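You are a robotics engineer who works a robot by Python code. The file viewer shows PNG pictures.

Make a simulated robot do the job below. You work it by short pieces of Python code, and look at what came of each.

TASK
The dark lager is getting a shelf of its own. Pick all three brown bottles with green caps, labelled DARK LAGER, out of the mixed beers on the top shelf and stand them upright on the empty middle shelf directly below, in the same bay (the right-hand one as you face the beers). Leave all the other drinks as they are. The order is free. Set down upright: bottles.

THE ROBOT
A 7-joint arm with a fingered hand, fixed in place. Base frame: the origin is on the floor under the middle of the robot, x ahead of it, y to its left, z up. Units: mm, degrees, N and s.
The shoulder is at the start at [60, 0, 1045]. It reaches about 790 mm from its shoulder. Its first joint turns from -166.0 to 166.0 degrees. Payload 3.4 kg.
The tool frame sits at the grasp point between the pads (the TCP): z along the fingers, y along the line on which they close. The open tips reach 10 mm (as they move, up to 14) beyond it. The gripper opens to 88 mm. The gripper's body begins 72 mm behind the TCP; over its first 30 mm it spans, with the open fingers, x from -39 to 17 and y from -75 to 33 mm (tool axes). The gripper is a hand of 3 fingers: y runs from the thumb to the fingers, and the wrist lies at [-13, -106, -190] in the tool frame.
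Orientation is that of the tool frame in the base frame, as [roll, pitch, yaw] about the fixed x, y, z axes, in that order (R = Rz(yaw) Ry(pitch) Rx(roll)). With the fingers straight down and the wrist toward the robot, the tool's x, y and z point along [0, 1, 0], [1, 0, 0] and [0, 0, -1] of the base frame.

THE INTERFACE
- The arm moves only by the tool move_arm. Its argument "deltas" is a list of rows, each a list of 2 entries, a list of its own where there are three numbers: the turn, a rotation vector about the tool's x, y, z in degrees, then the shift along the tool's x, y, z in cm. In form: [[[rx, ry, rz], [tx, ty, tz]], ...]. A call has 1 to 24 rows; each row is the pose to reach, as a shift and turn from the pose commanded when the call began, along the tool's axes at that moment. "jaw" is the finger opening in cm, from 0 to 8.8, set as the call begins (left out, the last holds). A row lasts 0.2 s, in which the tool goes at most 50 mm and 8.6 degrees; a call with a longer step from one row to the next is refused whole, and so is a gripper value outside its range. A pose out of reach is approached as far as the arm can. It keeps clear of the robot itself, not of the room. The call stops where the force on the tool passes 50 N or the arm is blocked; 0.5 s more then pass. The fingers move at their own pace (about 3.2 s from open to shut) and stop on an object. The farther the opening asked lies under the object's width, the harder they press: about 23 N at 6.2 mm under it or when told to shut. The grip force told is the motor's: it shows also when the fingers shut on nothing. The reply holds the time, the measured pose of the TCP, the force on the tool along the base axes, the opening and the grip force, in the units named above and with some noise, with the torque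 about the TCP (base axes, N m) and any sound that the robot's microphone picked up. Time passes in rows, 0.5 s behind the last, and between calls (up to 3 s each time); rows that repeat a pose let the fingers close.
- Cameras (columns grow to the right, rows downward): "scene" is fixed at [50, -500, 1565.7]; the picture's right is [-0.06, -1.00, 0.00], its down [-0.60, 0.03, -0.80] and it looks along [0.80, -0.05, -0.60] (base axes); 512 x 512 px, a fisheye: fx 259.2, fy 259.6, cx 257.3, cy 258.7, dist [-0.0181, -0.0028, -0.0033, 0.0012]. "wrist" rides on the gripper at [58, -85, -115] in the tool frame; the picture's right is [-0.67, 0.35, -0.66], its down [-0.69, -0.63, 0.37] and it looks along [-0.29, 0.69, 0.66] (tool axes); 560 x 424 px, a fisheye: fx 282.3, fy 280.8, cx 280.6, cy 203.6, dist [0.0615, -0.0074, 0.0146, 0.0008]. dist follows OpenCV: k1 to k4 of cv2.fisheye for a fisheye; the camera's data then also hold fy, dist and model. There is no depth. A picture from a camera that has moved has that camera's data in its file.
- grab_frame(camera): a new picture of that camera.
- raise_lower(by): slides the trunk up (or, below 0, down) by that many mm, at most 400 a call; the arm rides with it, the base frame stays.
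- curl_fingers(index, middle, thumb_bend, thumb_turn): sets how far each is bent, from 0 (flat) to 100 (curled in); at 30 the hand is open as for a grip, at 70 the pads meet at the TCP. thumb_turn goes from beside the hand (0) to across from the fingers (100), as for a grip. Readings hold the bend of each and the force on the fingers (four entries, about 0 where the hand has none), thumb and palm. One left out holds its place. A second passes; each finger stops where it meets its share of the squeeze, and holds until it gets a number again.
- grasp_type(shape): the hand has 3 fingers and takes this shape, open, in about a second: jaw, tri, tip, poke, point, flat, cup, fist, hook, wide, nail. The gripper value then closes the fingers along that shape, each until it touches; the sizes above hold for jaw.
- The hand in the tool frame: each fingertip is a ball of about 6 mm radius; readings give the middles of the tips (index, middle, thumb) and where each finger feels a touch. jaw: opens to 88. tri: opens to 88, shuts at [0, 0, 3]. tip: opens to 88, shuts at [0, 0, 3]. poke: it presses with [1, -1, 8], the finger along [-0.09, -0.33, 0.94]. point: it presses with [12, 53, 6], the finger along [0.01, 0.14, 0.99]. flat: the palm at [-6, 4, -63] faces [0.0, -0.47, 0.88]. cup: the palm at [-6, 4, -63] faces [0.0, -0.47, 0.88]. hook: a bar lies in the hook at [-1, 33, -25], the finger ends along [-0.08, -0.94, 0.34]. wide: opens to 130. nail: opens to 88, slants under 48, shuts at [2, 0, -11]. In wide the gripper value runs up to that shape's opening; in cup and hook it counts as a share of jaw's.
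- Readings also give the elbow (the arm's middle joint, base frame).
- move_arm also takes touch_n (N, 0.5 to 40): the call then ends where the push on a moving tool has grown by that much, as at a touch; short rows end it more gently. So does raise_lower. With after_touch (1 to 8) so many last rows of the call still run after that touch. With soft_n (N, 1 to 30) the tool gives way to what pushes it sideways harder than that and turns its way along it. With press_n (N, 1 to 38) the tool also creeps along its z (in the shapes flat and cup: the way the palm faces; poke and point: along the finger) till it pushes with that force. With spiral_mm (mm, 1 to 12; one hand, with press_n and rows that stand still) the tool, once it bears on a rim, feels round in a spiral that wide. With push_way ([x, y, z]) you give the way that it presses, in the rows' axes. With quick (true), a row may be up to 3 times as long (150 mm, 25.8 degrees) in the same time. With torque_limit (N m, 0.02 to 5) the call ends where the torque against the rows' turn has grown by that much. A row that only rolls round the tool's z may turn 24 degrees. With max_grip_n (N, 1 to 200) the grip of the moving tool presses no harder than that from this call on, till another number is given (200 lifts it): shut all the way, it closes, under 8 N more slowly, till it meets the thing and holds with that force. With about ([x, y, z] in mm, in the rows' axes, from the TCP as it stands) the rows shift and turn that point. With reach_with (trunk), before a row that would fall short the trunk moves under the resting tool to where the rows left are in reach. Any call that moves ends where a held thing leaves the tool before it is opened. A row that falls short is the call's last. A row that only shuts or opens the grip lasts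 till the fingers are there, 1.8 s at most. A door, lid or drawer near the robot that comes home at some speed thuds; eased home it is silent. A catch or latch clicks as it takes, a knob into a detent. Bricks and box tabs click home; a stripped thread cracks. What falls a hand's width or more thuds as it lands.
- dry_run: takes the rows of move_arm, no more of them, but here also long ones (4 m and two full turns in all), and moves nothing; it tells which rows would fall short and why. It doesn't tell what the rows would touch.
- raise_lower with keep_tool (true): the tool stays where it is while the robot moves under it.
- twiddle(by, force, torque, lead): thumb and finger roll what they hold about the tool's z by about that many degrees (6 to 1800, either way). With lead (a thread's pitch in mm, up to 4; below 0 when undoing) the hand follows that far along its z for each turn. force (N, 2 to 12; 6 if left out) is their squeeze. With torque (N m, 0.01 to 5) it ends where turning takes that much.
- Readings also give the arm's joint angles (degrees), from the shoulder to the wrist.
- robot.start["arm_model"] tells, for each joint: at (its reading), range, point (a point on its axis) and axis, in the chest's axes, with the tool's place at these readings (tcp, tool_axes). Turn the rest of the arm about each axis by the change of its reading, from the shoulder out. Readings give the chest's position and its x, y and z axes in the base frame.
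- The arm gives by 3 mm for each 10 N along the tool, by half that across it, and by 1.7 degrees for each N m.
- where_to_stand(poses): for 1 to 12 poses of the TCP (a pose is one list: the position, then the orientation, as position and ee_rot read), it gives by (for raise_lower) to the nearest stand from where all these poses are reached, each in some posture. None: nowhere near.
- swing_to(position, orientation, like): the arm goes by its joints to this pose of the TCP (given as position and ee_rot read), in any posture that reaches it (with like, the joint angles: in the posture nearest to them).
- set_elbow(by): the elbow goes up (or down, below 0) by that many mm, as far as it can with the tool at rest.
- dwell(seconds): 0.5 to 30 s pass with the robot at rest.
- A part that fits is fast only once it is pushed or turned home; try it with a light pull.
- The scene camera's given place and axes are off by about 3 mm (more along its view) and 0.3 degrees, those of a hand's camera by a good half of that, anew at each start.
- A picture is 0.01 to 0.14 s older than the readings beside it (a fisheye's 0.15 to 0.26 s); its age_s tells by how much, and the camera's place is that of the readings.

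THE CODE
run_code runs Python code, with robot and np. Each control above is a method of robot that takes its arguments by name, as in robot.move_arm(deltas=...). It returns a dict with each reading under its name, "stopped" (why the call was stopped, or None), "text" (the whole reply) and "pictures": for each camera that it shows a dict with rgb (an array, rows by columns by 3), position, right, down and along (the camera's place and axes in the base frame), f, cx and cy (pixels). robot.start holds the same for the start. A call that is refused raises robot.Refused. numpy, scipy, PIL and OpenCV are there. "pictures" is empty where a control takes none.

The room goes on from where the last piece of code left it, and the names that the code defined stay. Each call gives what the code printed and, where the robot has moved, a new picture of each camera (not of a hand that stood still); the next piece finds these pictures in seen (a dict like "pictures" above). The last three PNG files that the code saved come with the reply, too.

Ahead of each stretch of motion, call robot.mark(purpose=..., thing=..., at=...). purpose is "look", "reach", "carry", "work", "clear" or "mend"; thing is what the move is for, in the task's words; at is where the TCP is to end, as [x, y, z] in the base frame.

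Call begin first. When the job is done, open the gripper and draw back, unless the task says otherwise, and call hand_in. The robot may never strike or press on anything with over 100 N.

Request:
begin()

```text
The code runs in /workdir/runs/start0.
t: 0.0
position: [416.7, -83.6, 1280.6]
ee_rot: [-180.0, 0.1, 90.0]
wrist_force: [0.5, 0.8, -0.3]
moment: [-0.02, 0.01, 0.03]
opening: 87.7
gripper_force: 0.1
shape: jaw
bend: [30.0, 30.0, 30.0, 97.0]
finger forces: [0.1, 0.1, 0.0, 0.0, 0.0, 0.1]
fingertips: [[5.1, 49.7, 2.2], [-9.0, 49.9, 3.2], [-0.2, -50.5, 1.6]]
joint angles: [17.2, -7.2, -3.2, 72.2, 11.9, 80.1, -18.8]
elbow: [59.5, -2.1, 1309.7]
trunk travel left (down, up): [-518.0, 72.0]
chest position: [-0.5, 0.0, 1043.6]
chest axes: [[1.0, 0.0, 0.0006], [0.0, 1.0, -0.0004], [-0.0006, 0.0004, 1.0]]
at 0 s; pictures: scene, wrist
```

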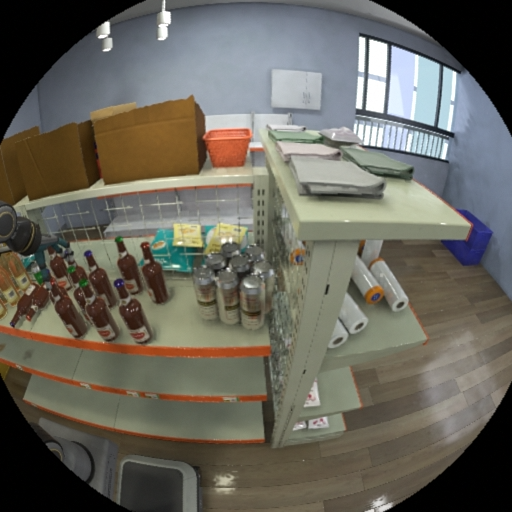

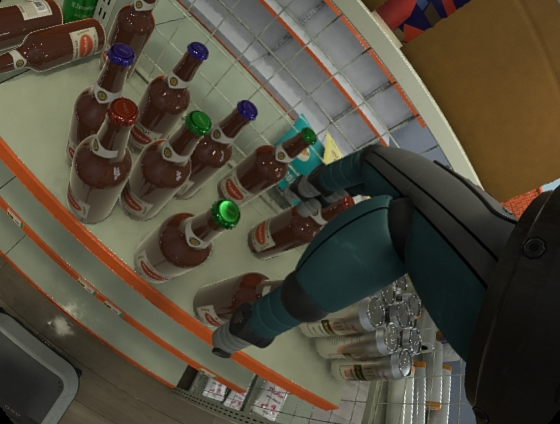

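```python
import cv2, json
from PIL import Image
st=robot.start
for k,v in st.items():
    if k!='pictures': print(k,v)
for c,p in st['pictures'].items():
    print(c,{k:(v if k!='rgb' else v.shape) for k,v in p.items()})
S0=st['pictures']['scene'];W0=st['pictures']['wrist']
Image.fromarray(S0['rgb']).resize((1536,1536),Image.LANCZOS).save('s.png')
Image.fromarray(W0['rgb']).resize((1680,1272),Image.LANCZOS).save('w.png')
```

```text
stopped None
text t: 0.0
position: [416.7, -83.6, 1280.6]
ee_rot: [-180.0, 0.1, 90.0]
wrist_force: [0.5, 0.8, -0.3]
moment: [-0.02, 0.01, 0.03]
opening: 87.7
gripper_force: 0.1
shape: jaw
bend: [30.0, 30.0, 30.0, 97.0]
finger forces: [0.1, 0.1, 0.0, 0.0, 0.0, 0.1]
fingertips: [[5.1, 49.7, 2.2], [-9.0, 49.9, 3.2], [-0.2, -50.5, 1.6]]
joint angles: [17.2, -7.2, -3.2, 72.2, 11.9, 80.1, -18.8]
elbow: [59.5, -2.1, 1309.7]
trunk travel left (down, up): [-518.0, 72.0]
chest position: [-0.5, 0.0, 1043.6]
chest axes: [[1.0, 0.0, 0.0006], [0.0, 1.0, -0.0004], [-0.0006, 0.0004, 1.0]]
t 0.0
position [416.7, -83.6, 1280.6]
ee_rot [-180.0, 0.1, 90.0]
wrist_force [0.5, 0.8, -0.3]
moment [-0.02, 0.01, 0.03]
opening 87.7
gripper_force 0.1
shape jaw
bend [30.0, 30.0, 30.0, 97.0]
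finger forces [0.1, 0.1, 0.0, 0.0, 0.0, 0.1]
fingertips [[5.1, 49.7, 2.2], [-9.0, 49.9, 3.2], [-0.2, -50.5, 1.6]]
joint angles [17.2, -7.2, -3.2, 72.2, 11.9, 80.1, -18.8]
elbow [59.5, -2.1, 1309.7]
trunk travel left (down, up) [-518.0, 72.0]
chest position [-0.5, 0.0, 1043.6]
chest axes [[1.0, 0.0, 0.0006], [0.0, 1.0, -0.0004], [-0.0006, 0.0004, 1.0]]
arm_model {'at': [17.15, -7.22, -3.21, 72.16, 11.92, 80.07, -18.82], 'range': [[-164.0, 164.0], [-84.0, 118.0], [-147.0, 147.0], [2.0, 147.0], [-164.0, 164.0], [-115.0, 115.0], [-172.0, 172.0]], 'point': [[60.5, -0.4, -153.2], [60.6, -0.4, 0.3], [51.3, 2.4, 77.8], [61.3, -2.7, 262.9], [132.0, -29.5, 336.0], [311.3, -96.7, 425.3], [353.4, -96.6, 369.4]], 'axis': [[-0.0006, 0.0004, -1.0], [0.2949, 0.9555, 0.0002], [-0.1195, 0.0366, 0.9922], [0.3476, 0.9376, 0.0072], [0.8487, -0.3178, 0.4228], [0.2577, 0.9465, 0.1942], [0.6013, 0.0003, -0.799]], 'slides': [False, False, False, False, False, False, False], 'tcp': [417.1, -83.9, 235.4], 'tool_axes': [[0.0, 1.0, 0.0003], [1.0, 0.0, -0.0007], [-0.0007, 0.0003, -1.0]]}
scene {'position': array([  50. , -500. , 1565.7]), 'right': array([-0.0564, -0.9984,  0.    ]), 'down': array([-0.5961,  0.0337, -0.8022]), 'along': array([ 0.8009, -0.0452, -0.5971]), 'f': 259.2, 'cx': 257.3, 'cy': 258.7, 'fy': 259.6, 'dist': array([-0.0181, -0.0028, -0.0033,  0.0012]), 'model': 'fisheye', 'age_s': 0.195, 'rgb': (512, 512, 3)}
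wrist {'position': array([ 330.2,  -25.6, 1396.2]), 'right': array([ 0.3488, -0.6694,  0.6559]), 'down': array([-0.6289, -0.6861, -0.3657]), 'along': array([ 0.6949, -0.2849, -0.6602]), 'f': 282.3, 'cx': 280.6, 'cy': 203.6, 'fy': 280.8, 'dist': array([ 0.0615, -0.0074,  0.0146,  0.0008]), 'model': 'fisheye', 'age_s': 0.223, 'rgb': (424, 560, 3)}
at 0 s; pictures: s.png, w.png
```

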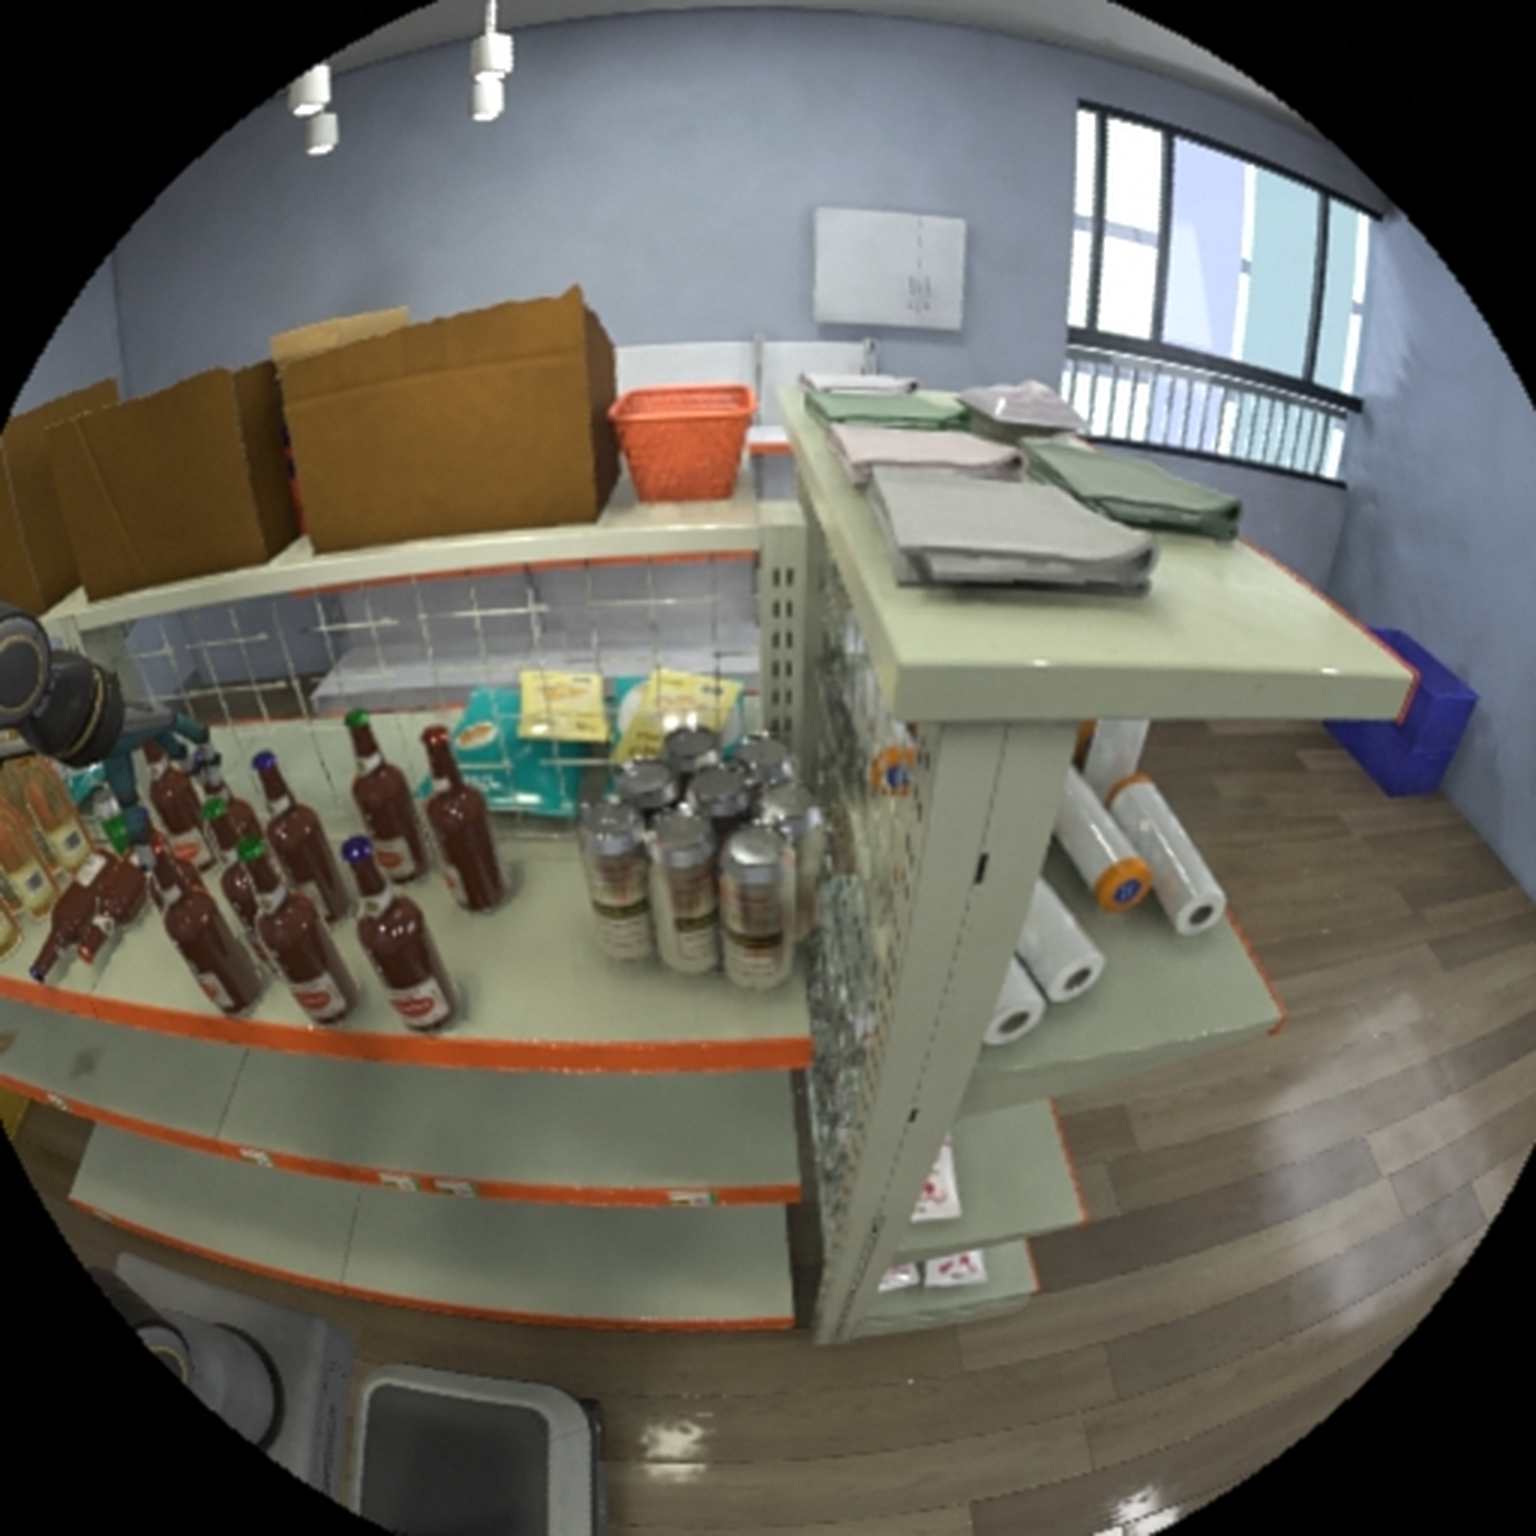

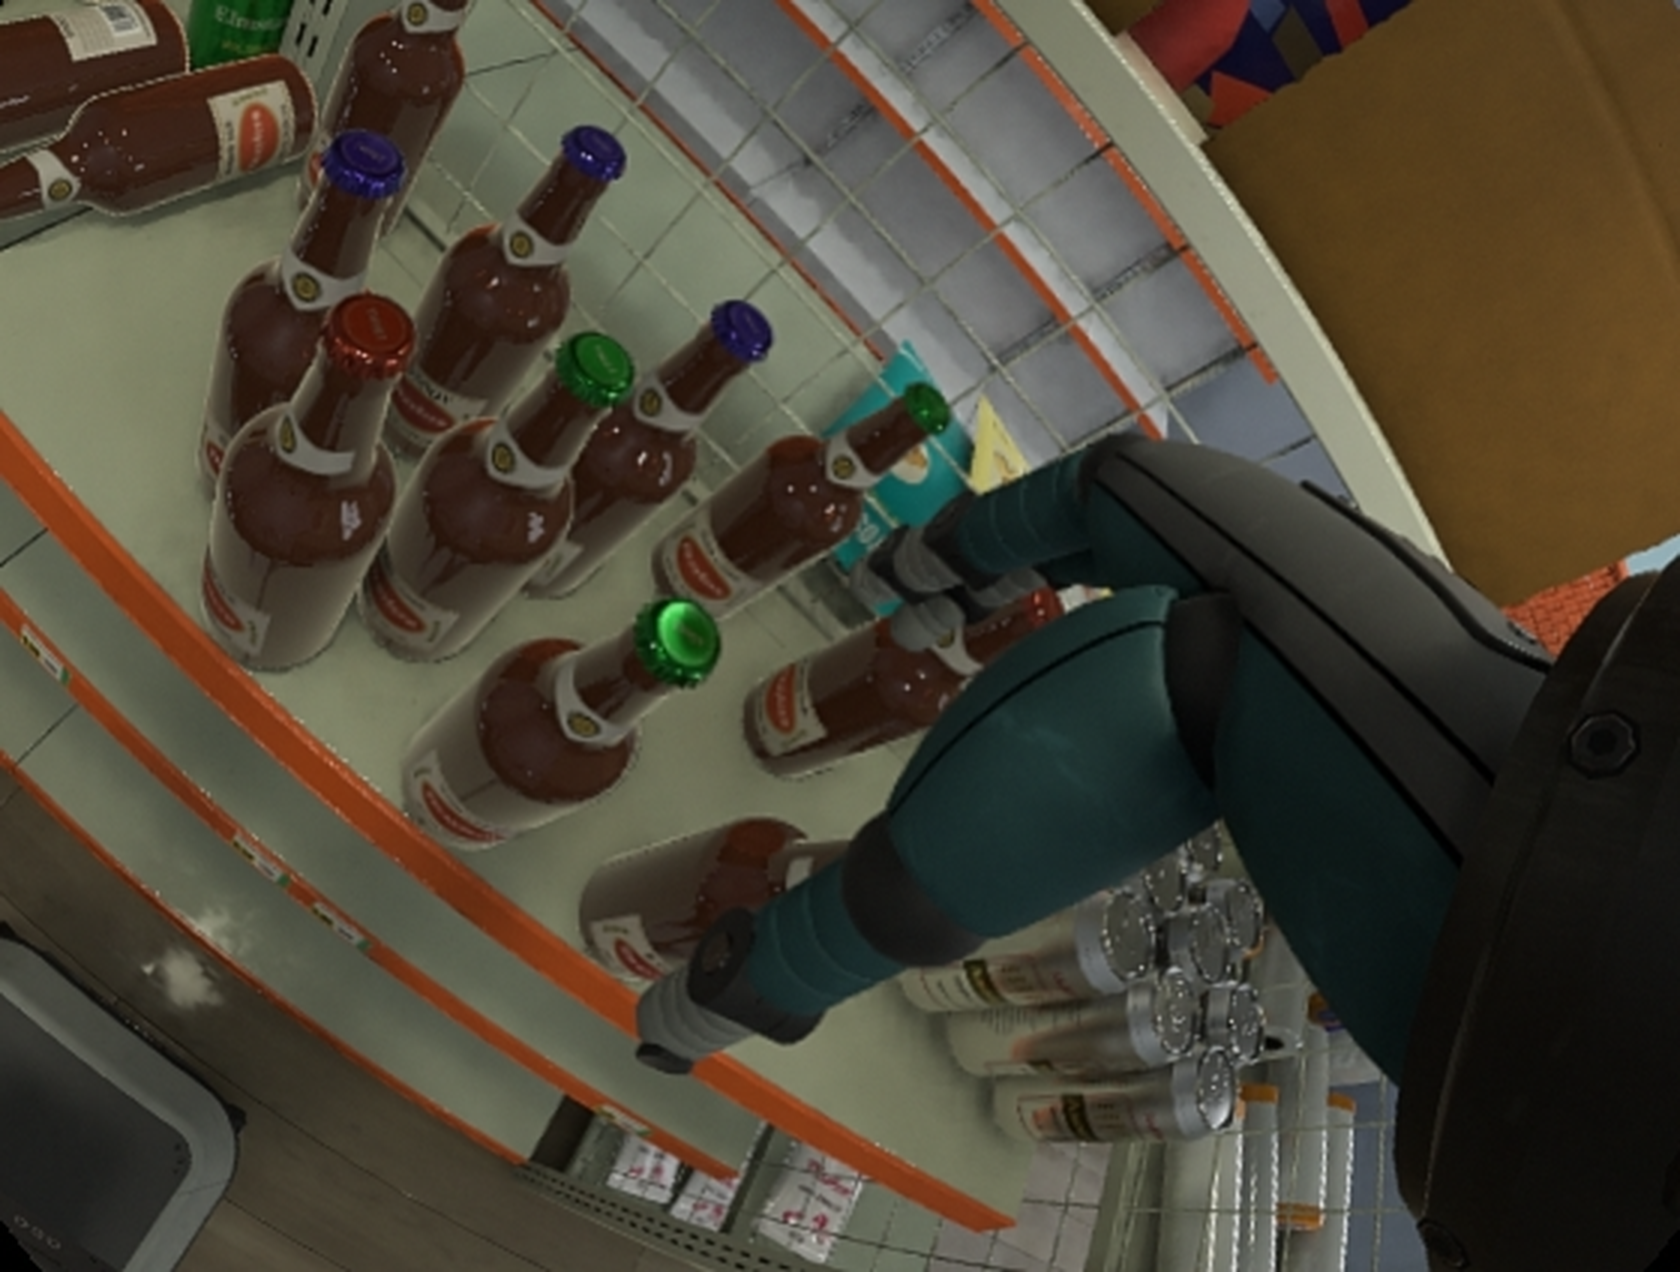

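```python
from scipy.spatial.transform import Rotation as Rot
def K(p): return np.array([[p['f'],0,p['cx']],[0,p['fy'],p['cy']],[0,0,1.]])
def Rc(p): return np.array([p['right'],p['down'],p['along']]).T
def ray(p,u,v):
    x=(u-p['cx'])/p['f'];y=(v-p['cy'])/p['fy'];td=np.hypot(x,y);k=p['dist'];t=td
    for i in range(30):
        f=t*(1+k[0]*t**2+k[1]*t**4+k[2]*t**6+k[3]*t**8)-td
        df=1+3*k[0]*t**2+5*k[1]*t**4+7*k[2]*t**6+9*k[3]*t**8
        t-=f/df
    d=np.array([np.sin(t)*x/td,np.sin(t)*y/td,np.cos(t)])
    d=Rc(p)@d
    return d/np.linalg.norm(d)
def proj(p,P):
    P=np.atleast_2d(np.array(P,float));c=(P-p['position'])@Rc(p);r=np.hypot(c[:,0],c[:,1])+1e-9
    t=np.arctan2(r,c[:,2]);k=p['dist'];td=t*(1+k[0]*t**2+k[1]*t**4+k[2]*t**6+k[3]*t**8)
    return np.stack([p['cx']+p['f']*td*c[:,0]/r,p['cy']+p['fy']*td*c[:,1]/r],1)
def tri(obs):
    A=np.zeros((3,3));b=np.zeros(3);L=[]
    for p,u,v in obs:
        d=ray(p,u,v);M=np.eye(3)-np.outer(d,d);A+=M;b+=M@p['position'];L.append((M,p['position']))
    X=np.linalg.solve(A,b)
    return X,[round(float(np.linalg.norm(M@(X-o))),1) for M,o in L]
def onz(p,u,v,z):
    d=ray(p,u,v);return p['position']+d*(z-p['position'][2])/d[2]
def onx(p,u,v,x):
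    d=ray(p,u,v);return p['position']+d*(x-p['position'][0])/d[0]
def avg(cam,n=8):
    fs=[robot.grab_frame(camera=cam) for i in range(n)]
    fs=[f['pictures'][cam] if 'pictures' in f else f for f in fs]
    p=dict(fs[-1]);p['rgb']=np.mean([f['rgb'].astype(float) for f in fs],0).clip(0,255).astype(np.uint8)
    for k in['position','right','down','along']: p[k]=np.mean([f[k] for f in fs],0)
    return p
def crop(p,u0,v0,u1,v1,s,name,pts=None,gam=1.0,grid=True):
    im=p['rgb'][v0:v1,u0:u1]
    im=(255*(im/255.)**gam).astype(np.uint8)
    im=cv2.resize(im,None,fx=s,fy=s,interpolation=cv2.INTER_CUBIC).copy()
    if grid:
        for u in range((u0//20+1)*20,u1,20):
            x=int((u-u0+.5)*s);cv2.line(im,(x,0),(x,10),(255,255,0),1);cv2.putText(im,str(u),(x-14,24),0,.45,(255,255,0),1)
        for v in range((v0//20+1)*20,v1,20):
            y=int((v-v0+.5)*s);cv2.line(im,(0,y),(10,y),(255,255,0),1);cv2.putText(im,str(v),(12,y+5),0,.45,(255,255,0),1)
    if pts is not None:
        for u,v in proj(p,pts):
            cv2.circle(im,(int((u-u0+.5)*s),int((v-v0+.5)*s)),1,(0,255,255),-1)
    Image.fromarray(im).save(name)
S=avg('scene');W=avg('wrist')
print(W['position'],W0['position'])
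def q(x): return (x+.5)/3-.5
caps={'G1':((251,849),(681,635)),'G2':((215,808),(598,364)),'G3':((357,716),(929,406)),'B1':((264,760),(745,327)),'B2':((203,757),(596,150)),'R1':((148,851),(371,326))}
C={}
for n,(a,b) in caps.items():
    C[n],e=tri([(S,q(a[0]),q(a[1])),(W,q(b[0]),q(b[1]))]);print(n,C[n].round(),e)
crop(S,0,215,190,370,8,'s.png',gam=.8)
```

```text
[ 330.2  -25.6 1396.2] [ 330.2  -25.6 1396.2]
G1 [ 490.  -71. 1182.] [3.0, 3.0]
G2 [ 552.   12. 1181.] [3.1, 3.1]
G3 [ 695. -102. 1186.] [3.3, 3.3]
B1 [ 627.  -13. 1184.] [3.9, 3.9]
B2 [ 646.   91. 1180.] [3.7, 3.7]
R1 [ 491.   68. 1180.] [4.6, 4.6]
at 0 s; pictures: s.png
```

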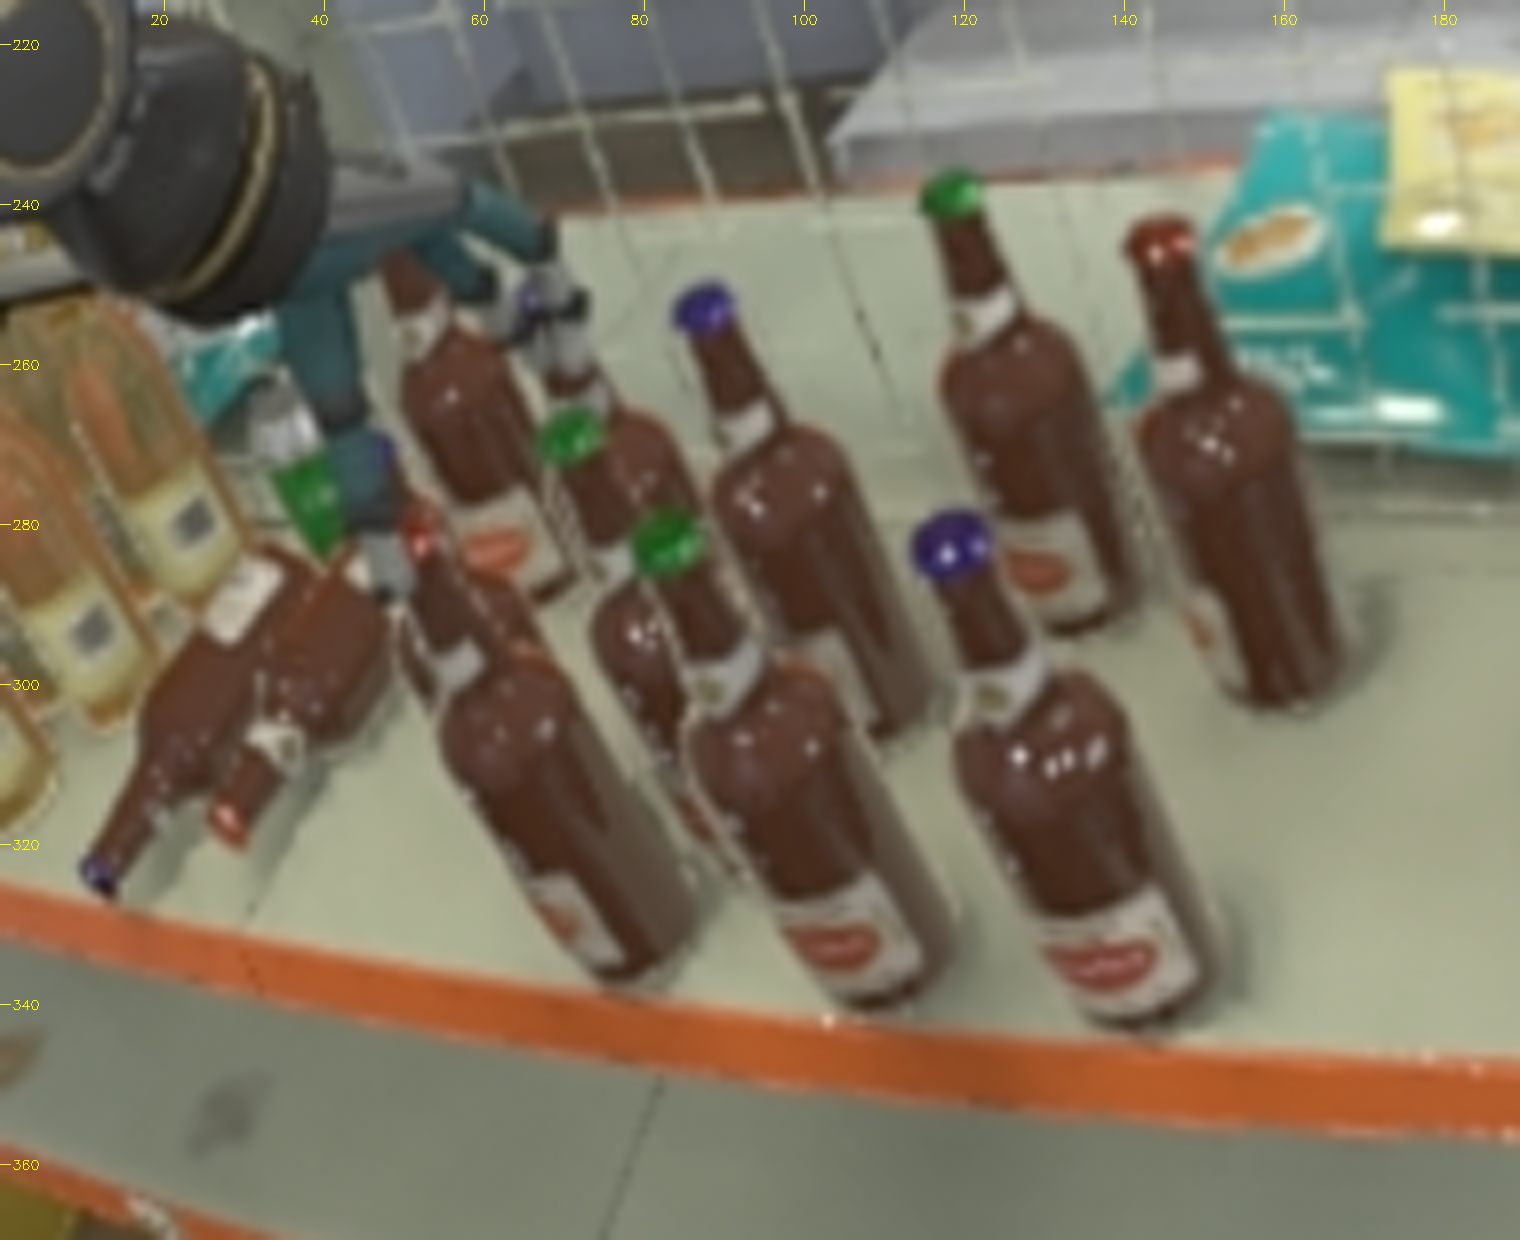

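```python
crop(W,0,0,290,220,6,'w1.png',gam=.7)
crop(W,0,190,400,424,4,'w2.png',gam=.7)
crop(S,0,320,300,470,6,'s.png',gam=.8)
```

```text
at 0 s; pictures: w1.png, w2.png, s.png
```

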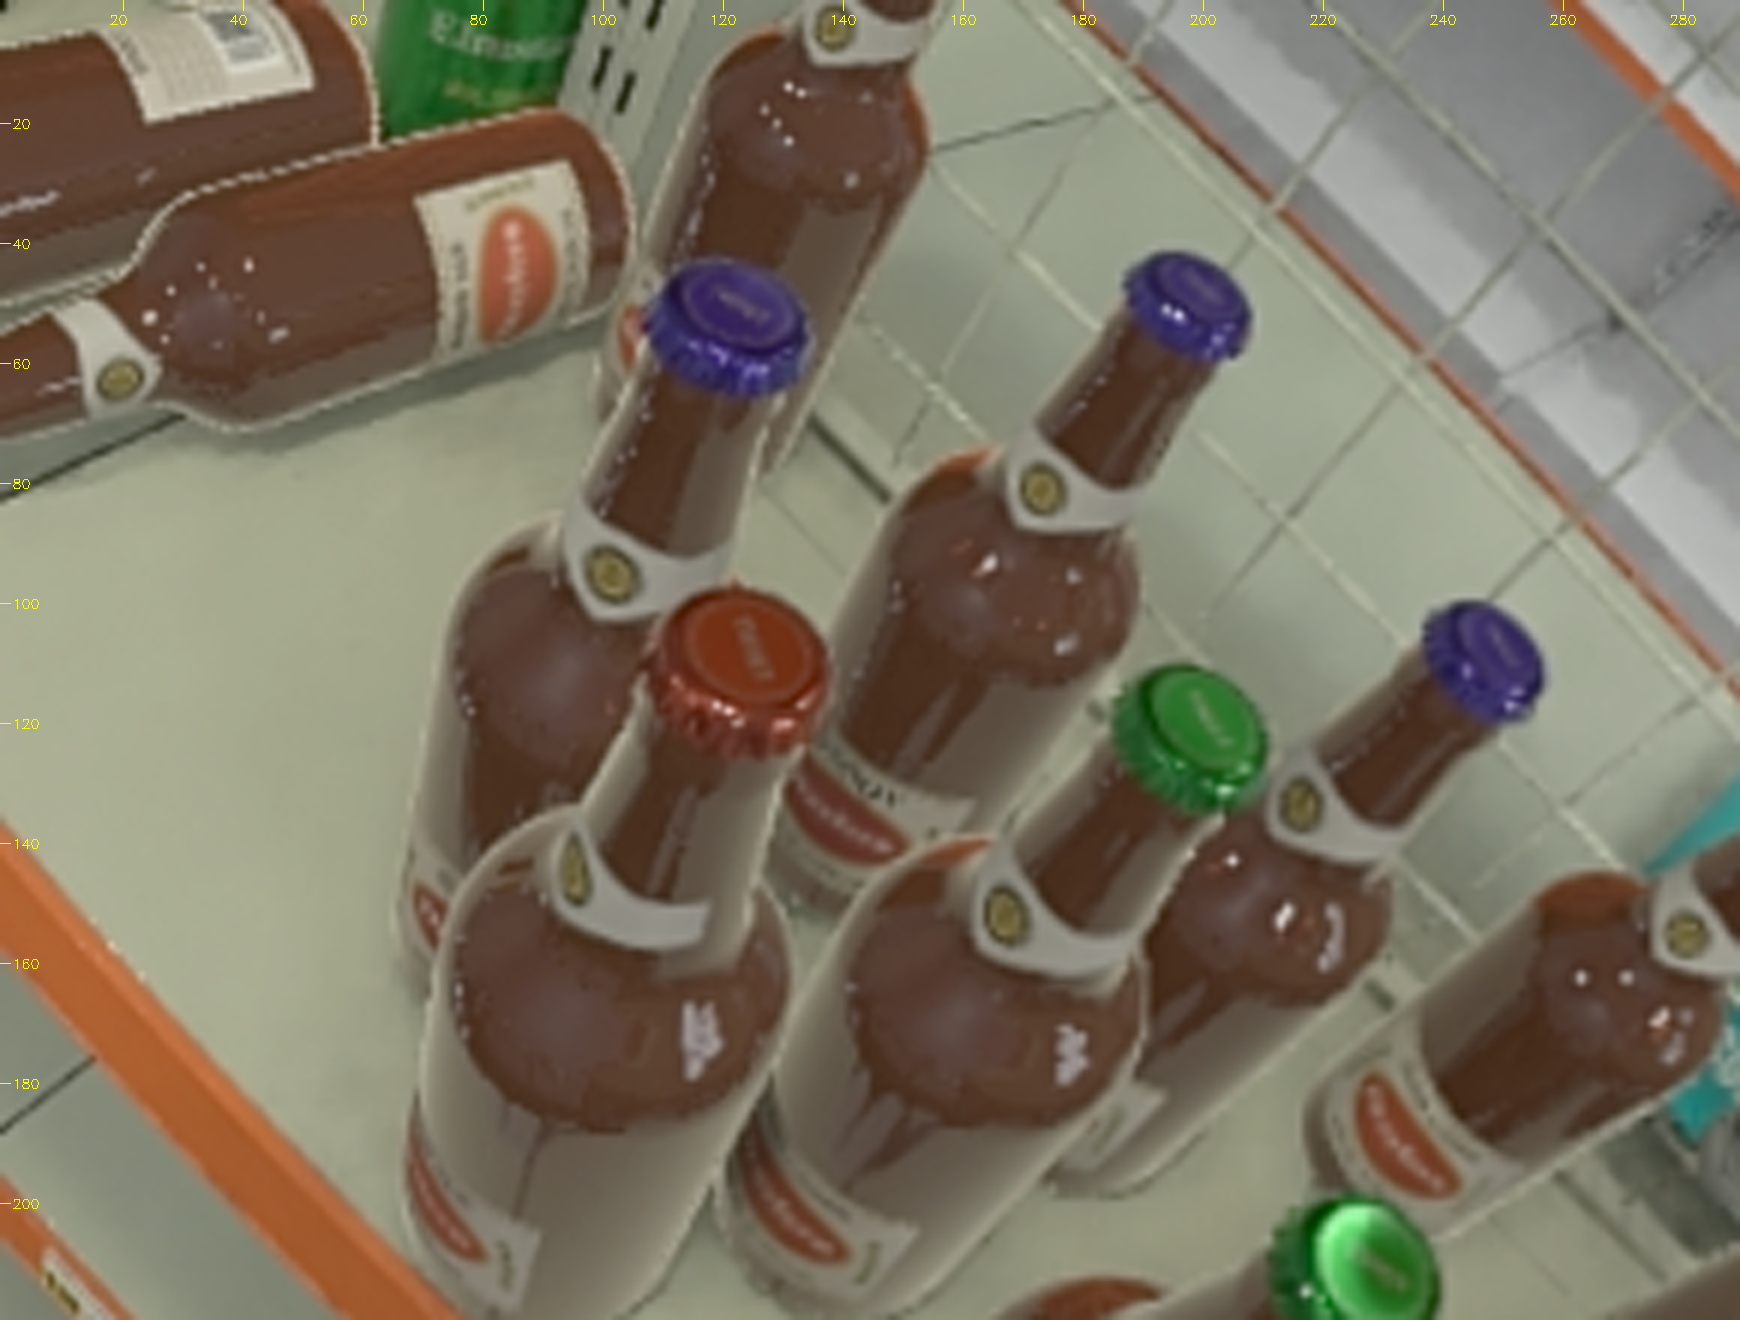

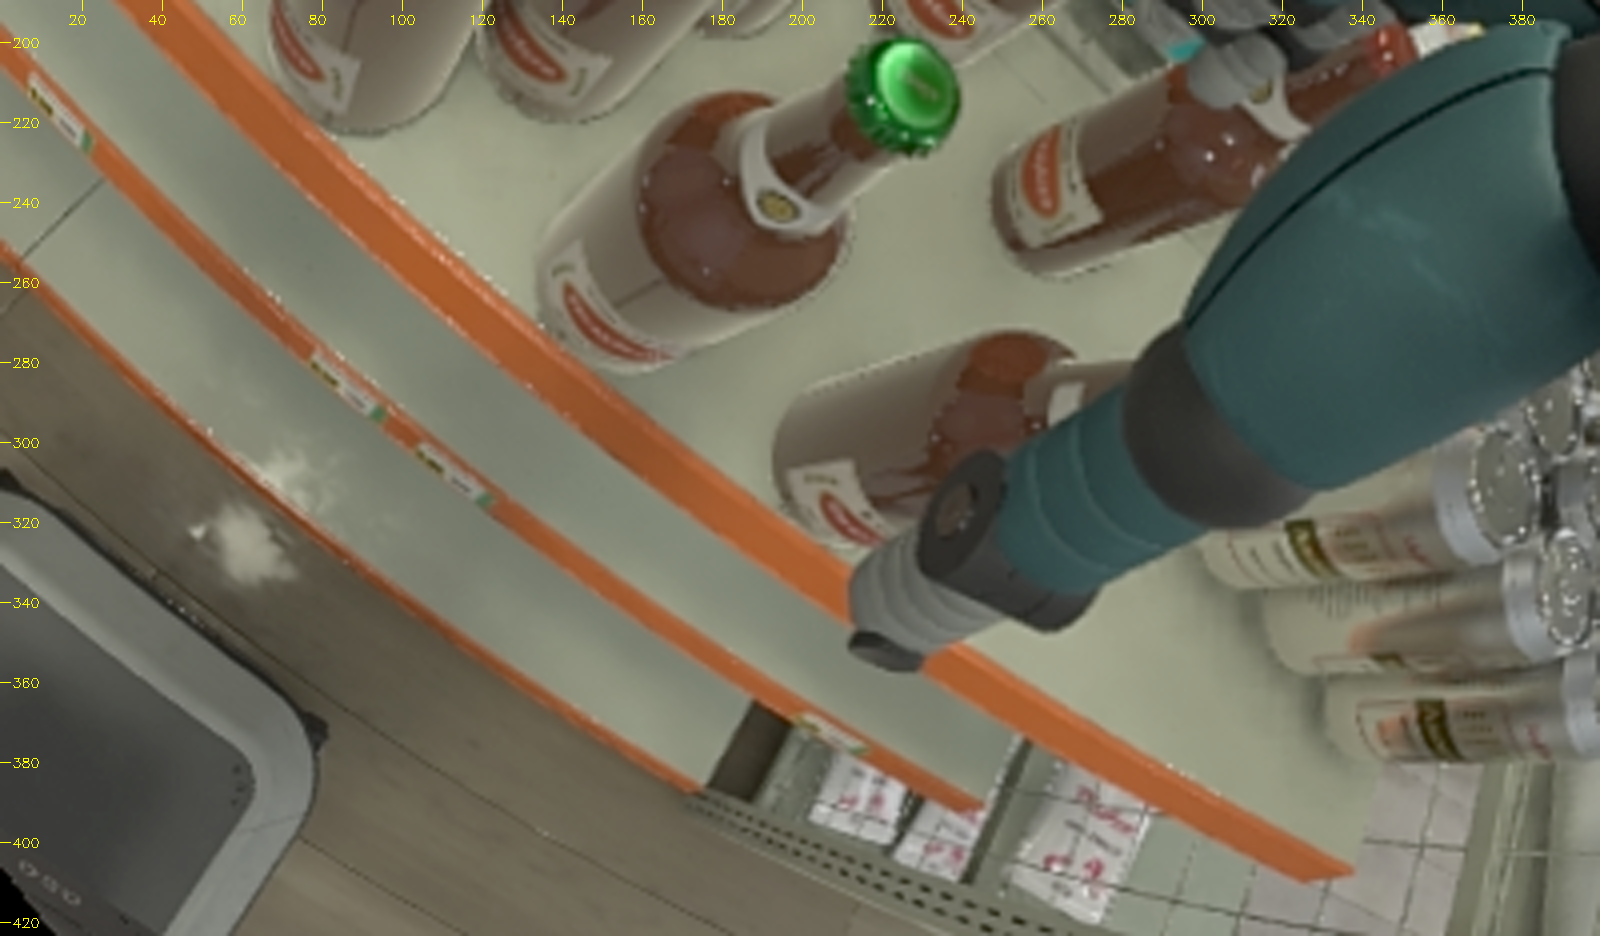

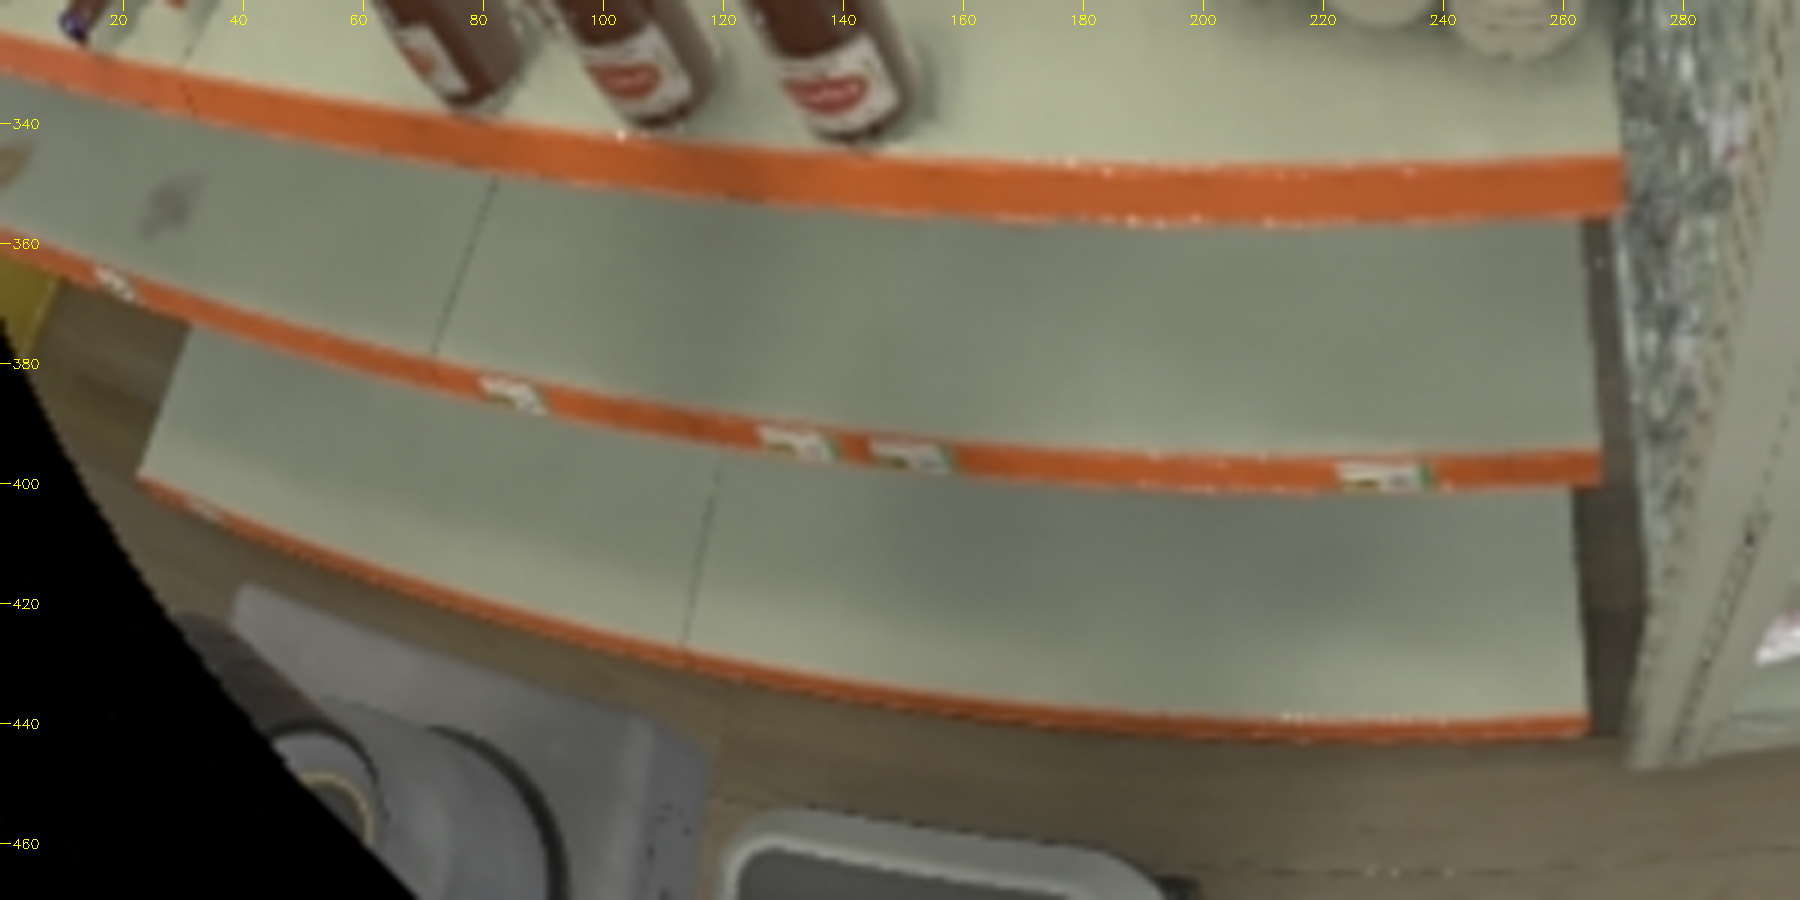

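```python
def sp(x,y): return (S,x/6-.5,320+y/6-.5)
def wp(x,y): return (W,x/4-.5,190+y/4-.5)
pairs={'top_corner_up':(sp(1623,155),wp(1356,870)),'top_corner_low':(sp(1621,213),wp(1307,883)),
'mid_corner_up':(sp(1600,449),wp(985,803)),'mid_corner_low':(sp(1600,485),wp(962,813)),
'bot_corner':(sp(1588,715),wp(706,786)),
'tag1':(sp(514,395),wp(60,112)),'tag2':(sp(800,444),wp(347,386)),'tag3':(sp(913,457),wp(455,475)),'tag4':(sp(1386,476),wp(832,735)),
'botseam':(sp(684,650),wp(20,260))}
for n,o in pairs.items():
    X,e=tri(o);print(n,X.round(),e)
```

```text
top_corner_up [ 451. -558.  976.] [2.9, 2.9]
top_corner_low [ 439. -557.  945.] [3.5, 3.5]
mid_corner_up [ 453. -557.  625.] [2.0, 2.0]
mid_corner_low [ 440. -557.  600.] [4.1, 4.1]
bot_corner [ 387. -557.  134.] [3.7, 3.7]
tag1 [444. 241. 607.] [0.8, 0.8]
tag2 [444. -12. 607.] [1.0, 1.0]
tag3 [ 443. -100.  611.] [1.5, 1.5]
tag4 [ 443. -420.  615.] [1.2, 1.2]
botseam [384. 320. 126.] [0.2, 0.2]
at 0 s; pictures: none, as the robot has not moved
```

```python
def planeview(p,O,ex,ey,w,h,s,name,gam=.7,step=20,lab=(0,0)):
    # O top-left; ex right; ey down
    xs,ys=np.meshgrid(np.arange(int(w*s))/s,np.arange(int(h*s))/s)
    P=np.array(O)+xs[...,None]*np.array(ex)+ys[...,None]*np.array(ey)
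    uv=proj(p,P.reshape(-1,3)).reshape(xs.shape+(2,)).astype(np.float32)
    im=cv2.remap((255*(p['rgb']/255.)**gam).astype(np.uint8),uv[...,0],uv[...,1],cv2.INTER_CUBIC)
    if name: Image.fromarray(im).save(name)
    return im
def bview(p,c,ztop=1210,h=270,s=3):
    d=np.array([c[0]-p['position'][0],c[1]-p['position'][1],0.]);d/=np.linalg.norm(d);ex=np.array([d[1],-d[0],0])
    im=planeview(p,np.array([c[0],c[1],ztop])-60*ex,ex,[0,0,-1],120,h,s,None).copy()
    for z in range(ztop-10,ztop-h,-20):
        y=int((ztop-z)*s);cv2.line(im,(0,y),(14,y),(255,255,0),1);cv2.putText(im,str(z),(16,y+4),0,.4,(255,255,0),1)
    for x in range(-50,60,10):
        for z in range(ztop-10,ztop-h,-20): cv2.circle(im,(int((x+60)*s),int((ztop-z)*s)),1,(0,255,255) if x else (255,0,0),-1)
    return im
C['B0']=onz(S,118.2,282,1182);C['R2']=onz(S,144.3,244.3,1184);C['B3']=onz(W,121.5,51,1181)
print({k:v.round() for k,v in C.items()})
Image.fromarray(np.hstack([bview(S,C['G1']),bview(S,C['B0']),bview(W,C['G3']),bview(W,C['G2']),bview(W,C['G1'])])).save('b.png')
```

```text
{'G1': array([ 490.,  -71., 1182.]), 'G2': array([ 552.,   12., 1181.]), 'G3': array([ 695., -102., 1186.]), 'B1': array([ 627.,  -13., 1184.]), 'B2': array([ 646.,   91., 1180.]), 'R1': array([ 491.,   68., 1180.]), 'B0': array([ 489., -184., 1182.]), 'R2': array([ 650., -208., 1184.]), 'B3': array([ 546.,  128., 1181.])}
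at 0 s; pictures: b.png
```

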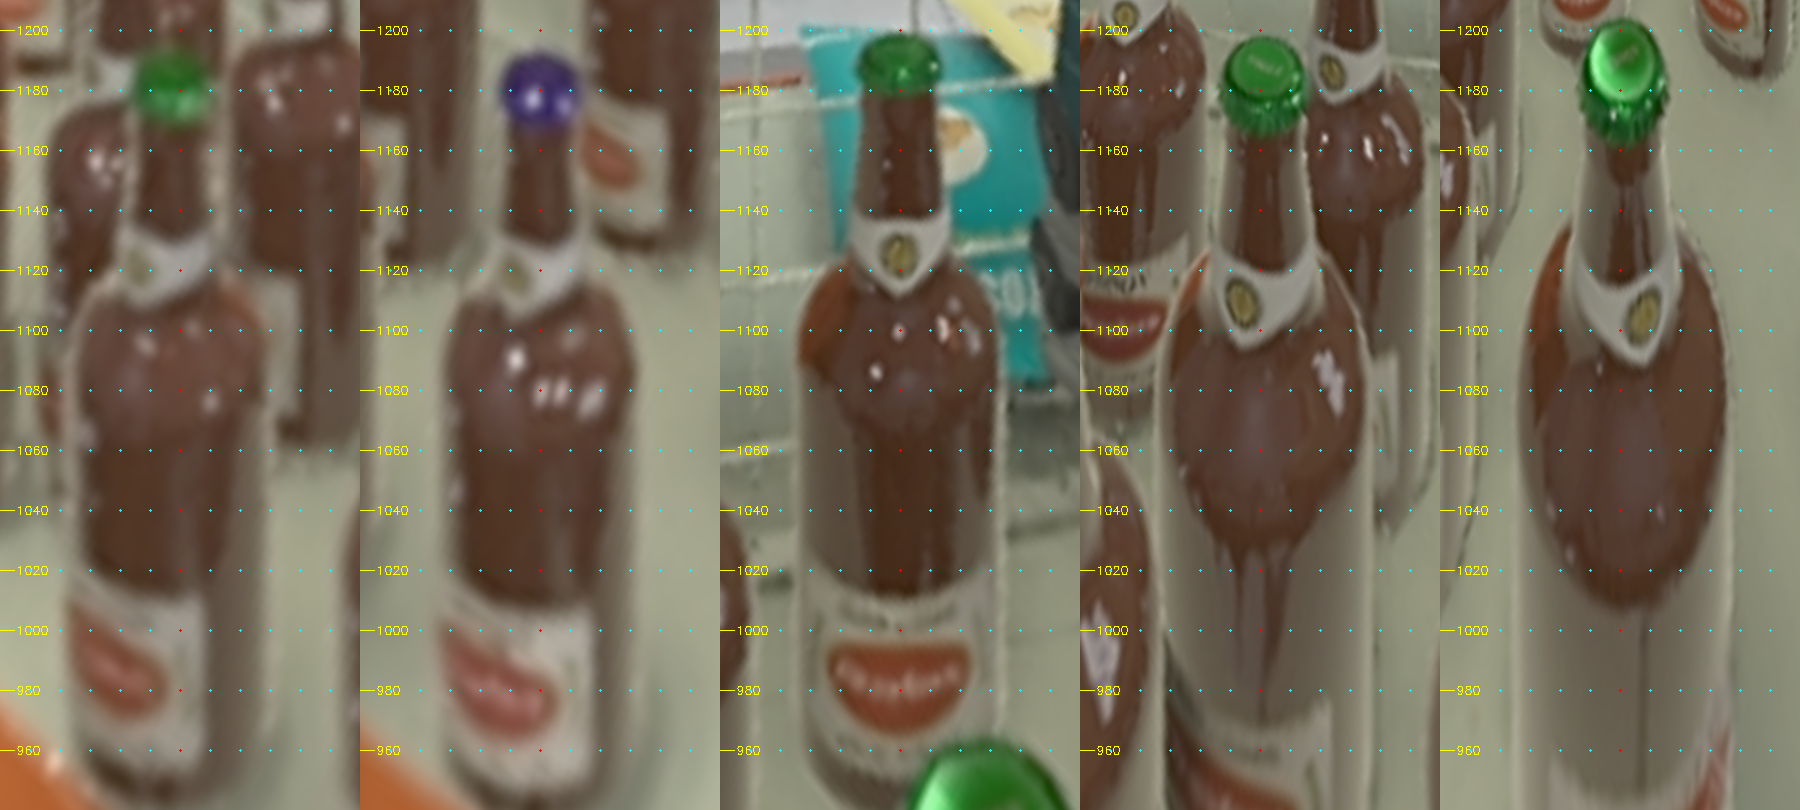

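```python
from scipy.interpolate import CubicSpline, PchipInterpolator
from scipy.spatial.transform import Slerp
def HP(psi,phi):
    a,b=np.radians([psi,phi]);z=np.array([np.cos(a)*np.cos(b),np.sin(a)*np.cos(b),-np.sin(b)]);y=np.array([np.sin(a),-np.cos(a),0]);return np.array([np.cross(y,z),y,z]).T
def Rof(r): return Rot.from_euler('xyz',r['ee_rot'],degrees=True).as_matrix()
cmd=[np.array(st['position'],float),Rot.from_euler('xyz',[180,0,90],degrees=True).as_matrix()]
def rows(poses,c=None):
    c=c or cmd;out=[];pp,pR=c;mx=[0,0]
    for p,R in poses:
        out.append([list(map(float,Rot.from_matrix(c[1].T@R).as_rotvec(degrees=True))),list(map(float,c[1].T@(p-c[0])/10))])
        mx=[max(mx[0],np.linalg.norm(p-pp)),max(mx[1],np.degrees(Rot.from_matrix(pR.T@R).magnitude()))];pp,pR=p,R
    rows.mx=np.round(mx,1)
    return out
def show(r):
    for k in['stopped','t','position','ee_rot','wrist_force','moment','opening','gripper_force','finger forces','fingertips','joint angles','elbow','chest position']: print(k,r.get(k))
    for k in r:
        if k not in st and k!='pictures': print(k,r[k])
def go(poses,**kw):
    global cmd,last
    r=robot.move_arm(deltas=rows(poses),**kw);last=r
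    if r['stopped']: cmd=[np.array(r['position'],float),Rof(r)]
    else: cmd=[np.array(poses[-1][0],float),poses[-1][1]]
    show(r);return r
def box(a,b,s=8):
    g=np.meshgrid(*[np.linspace(a[i],b[i],max(2,int((b[i]-a[i])/s)+1)) for i in range(3)]);return np.stack([x.ravel() for x in g],1)
def ball(c,r):
    v=np.random.RandomState(0).randn(400,3);return np.array(c)+r*v/np.linalg.norm(v,axis=1)[:,None]
def handpts(op):
    h=op/2
    return np.vstack([box([-17,h,-20],[13,h+18,14]),box([-24,h,-72],[20,min(62,h+28),-20]),box([-9,-h-18,-20],[9,-h,14]),box([-15,-65,-72],[15,-h,-20]),box([-39,-75,-110],[20,40,-72]),ball([58,-85,-115],30),ball([-13,-64,-134],50),ball([-13,-106,-190],60)])
C['B4']=np.array([700,215,1183.])
def bdist(P,c,zb=973):
    r=np.hypot(P[:,0]-c[0],P[:,1]-c[1]);z=P[:,2]-zb
    zz=np.linspace(0,212,54);rr=np.interp(zz,[0,115,135,148,200,212],[33.5,33.5,28,17.5,14,14])
    return np.min(np.hypot(np.maximum(r[:,None]-rr,0),z[:,None]-zz))
def boxd(P,a,b): return np.min(np.linalg.norm(np.maximum(np.maximum(np.array(a)-P,P-np.array(b)),0),axis=1))
placed={}
def clear(poses,op,skip=(),held=None):
    H=handpts(op);res={}
    for i,(p,R) in enumerate(poses):
        P=p+H@R.T
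        if held is not None:
            a=np.linspace(0,6.28,36);zz=np.linspace(0,212,22);rr=np.interp(zz,[0,115,135,148,200,212],[33.5,33.5,28,17.5,14,14])
            B=np.stack([(rr[:,None]*np.cos(a)).ravel(),(rr[:,None]*np.sin(a)).ravel(),np.repeat(zz,36)-held[1]],1)+p+R@np.array(held[0])
            P=np.vstack([P,B])
        d={n:bdist(P,c) for n,c in C.items() if n not in skip and n not in placed}
        d.update({n+'p':bdist(P,c,623) for n,c in placed.items() if n not in skip})
        d['top']=boxd(P,[437,-560,938],[800,1200,975]);d['mid']=boxd(P,[437,-560,590],[800,1200,624])
        for n,v in d.items():
            if n not in res or v<res[n][0]: res[n]=(round(float(v)),i)
    print({n:v for n,v in res.items() if v[0]<70})
def ease(n,a=.3):
    t=np.linspace(0,1,1001);v=np.minimum(1,np.minimum(t,1-t)/a);v=.5-.5*np.cos(np.pi*v);s=np.cumsum(v);s/=s[-1]
    return np.interp(np.arange(1,n+1)/n,t,s)
def bez(pts,s):
    P=[np.array(p,float) for p in pts]
    while len(P)>1: P=[(1-s)*a+s*b for a,b in zip(P,P[1:])]
    return P[0]
R1_=HP(30,20);g=np.array([490,-71,1158.]);pre=g-55*R1_[:,2]
sl=Slerp([0,1],Rot.from_matrix([cmd[1],R1_]))
path=[(bez([cmd[0],[410,-105,1225],pre],s),sl(min(1,s)).as_matrix()) for s in ease(18,.25)]
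rw=rows(path);print(rows.mx,pre);clear(path,60)
print(robot.dry_run(deltas=rw)['text'])
# whole cycle
cyc=path[3::4]+[path[-1],(g,R1_),(g+[0,0,25],R1_),(np.array([400,-90,1183.]),R1_),(np.array([375,-170,1130.]),R1_),(np.array([375,-230,1000.]),R1_),(np.array([380,-280,850.]),R1_),(np.array([530,-320,830.]),R1_),(np.array([530,-320,808.]),R1_)]
print(robot.dry_run(deltas=rows(cyc)))
```

```text
[8.4 6.6] [ 445.24112753  -96.84154707 1176.81110788]
{'G1': (31, 14), 'B0': (27, 16)}
every row is in reach
fingertips at the last pose, as now bent (base frame): [[472.0, -137.0, 1181.0], [470.0, -140.0, 1167.0], [421.0, -53.0, 1176.0]]
{'stopped': None, 'text': 'every row is in reach\nfingertips at the last pose, as now bent (base frame): [[557.0, -360.0, 812.0], [554.0, -363.0, 799.0], [505.0, -276.0, 808.0]]', 'every row is in reach': '', 'fingertips at the last pose, as now bent (base frame)': [[557.0, -360.0, 812.0], [554.0, -363.0, 799.0], [505.0, -276.0, 808.0]], 'pictures': {}}
at 0 s; pictures: scene, wrist
```

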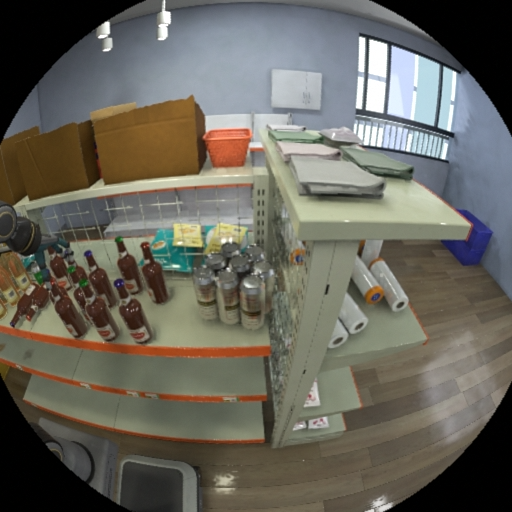

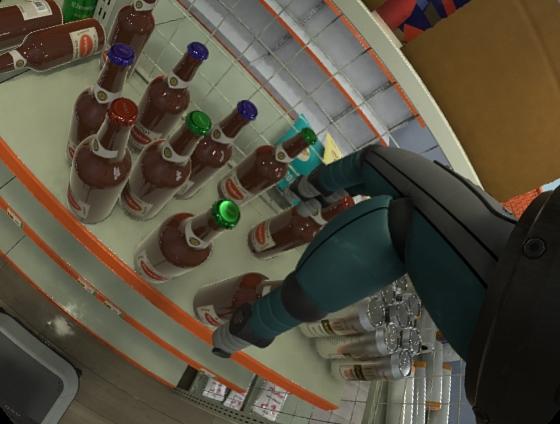

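```python
robot.mark(purpose='reach',thing='front DARK LAGER bottle (green cap)',at=[490,-71,1158])
r=go(path,jaw=6.0)
S1=avg('scene');W1=avg('wrist')
crop(W1,0,0,560,424,3,'w.png',gam=.7,pts=list(C.values()))
crop(S1,0,205,190,370,8,'s.png',gam=.8,pts=list(C.values())+list(np.array(r['position'])+np.array(r['fingertips'])@Rof(r).T))
```

```text
stopped None
t 4.6
position [443.4, -98.4, 1177.0]
ee_rot [179.5, -70.0, 30.5]
wrist_force [-0.6, -0.2, -0.4]
moment [-0.02, 0.03, -0.03]
opening 63.1
gripper_force 0.0
finger forces [0.0, 0.0, 0.0, 0.0, 0.1, 0.0]
fingertips [[4.8, 35.4, 4.0], [-9.4, 36.3, 2.4], [-0.3, -37.2, 3.3]]
joint angles [2.0, -34.6, -20.0, 138.3, 70.6, 6.7, -6.5]
elbow [-61.8, -8.3, 1277.2]
chest position [-0.7, -0.1, 1043.6]
joints allow a turn about the tool's z of [0.0, 0.0]
at 5 s; pictures: scene, wrist, w.png, s.png
```

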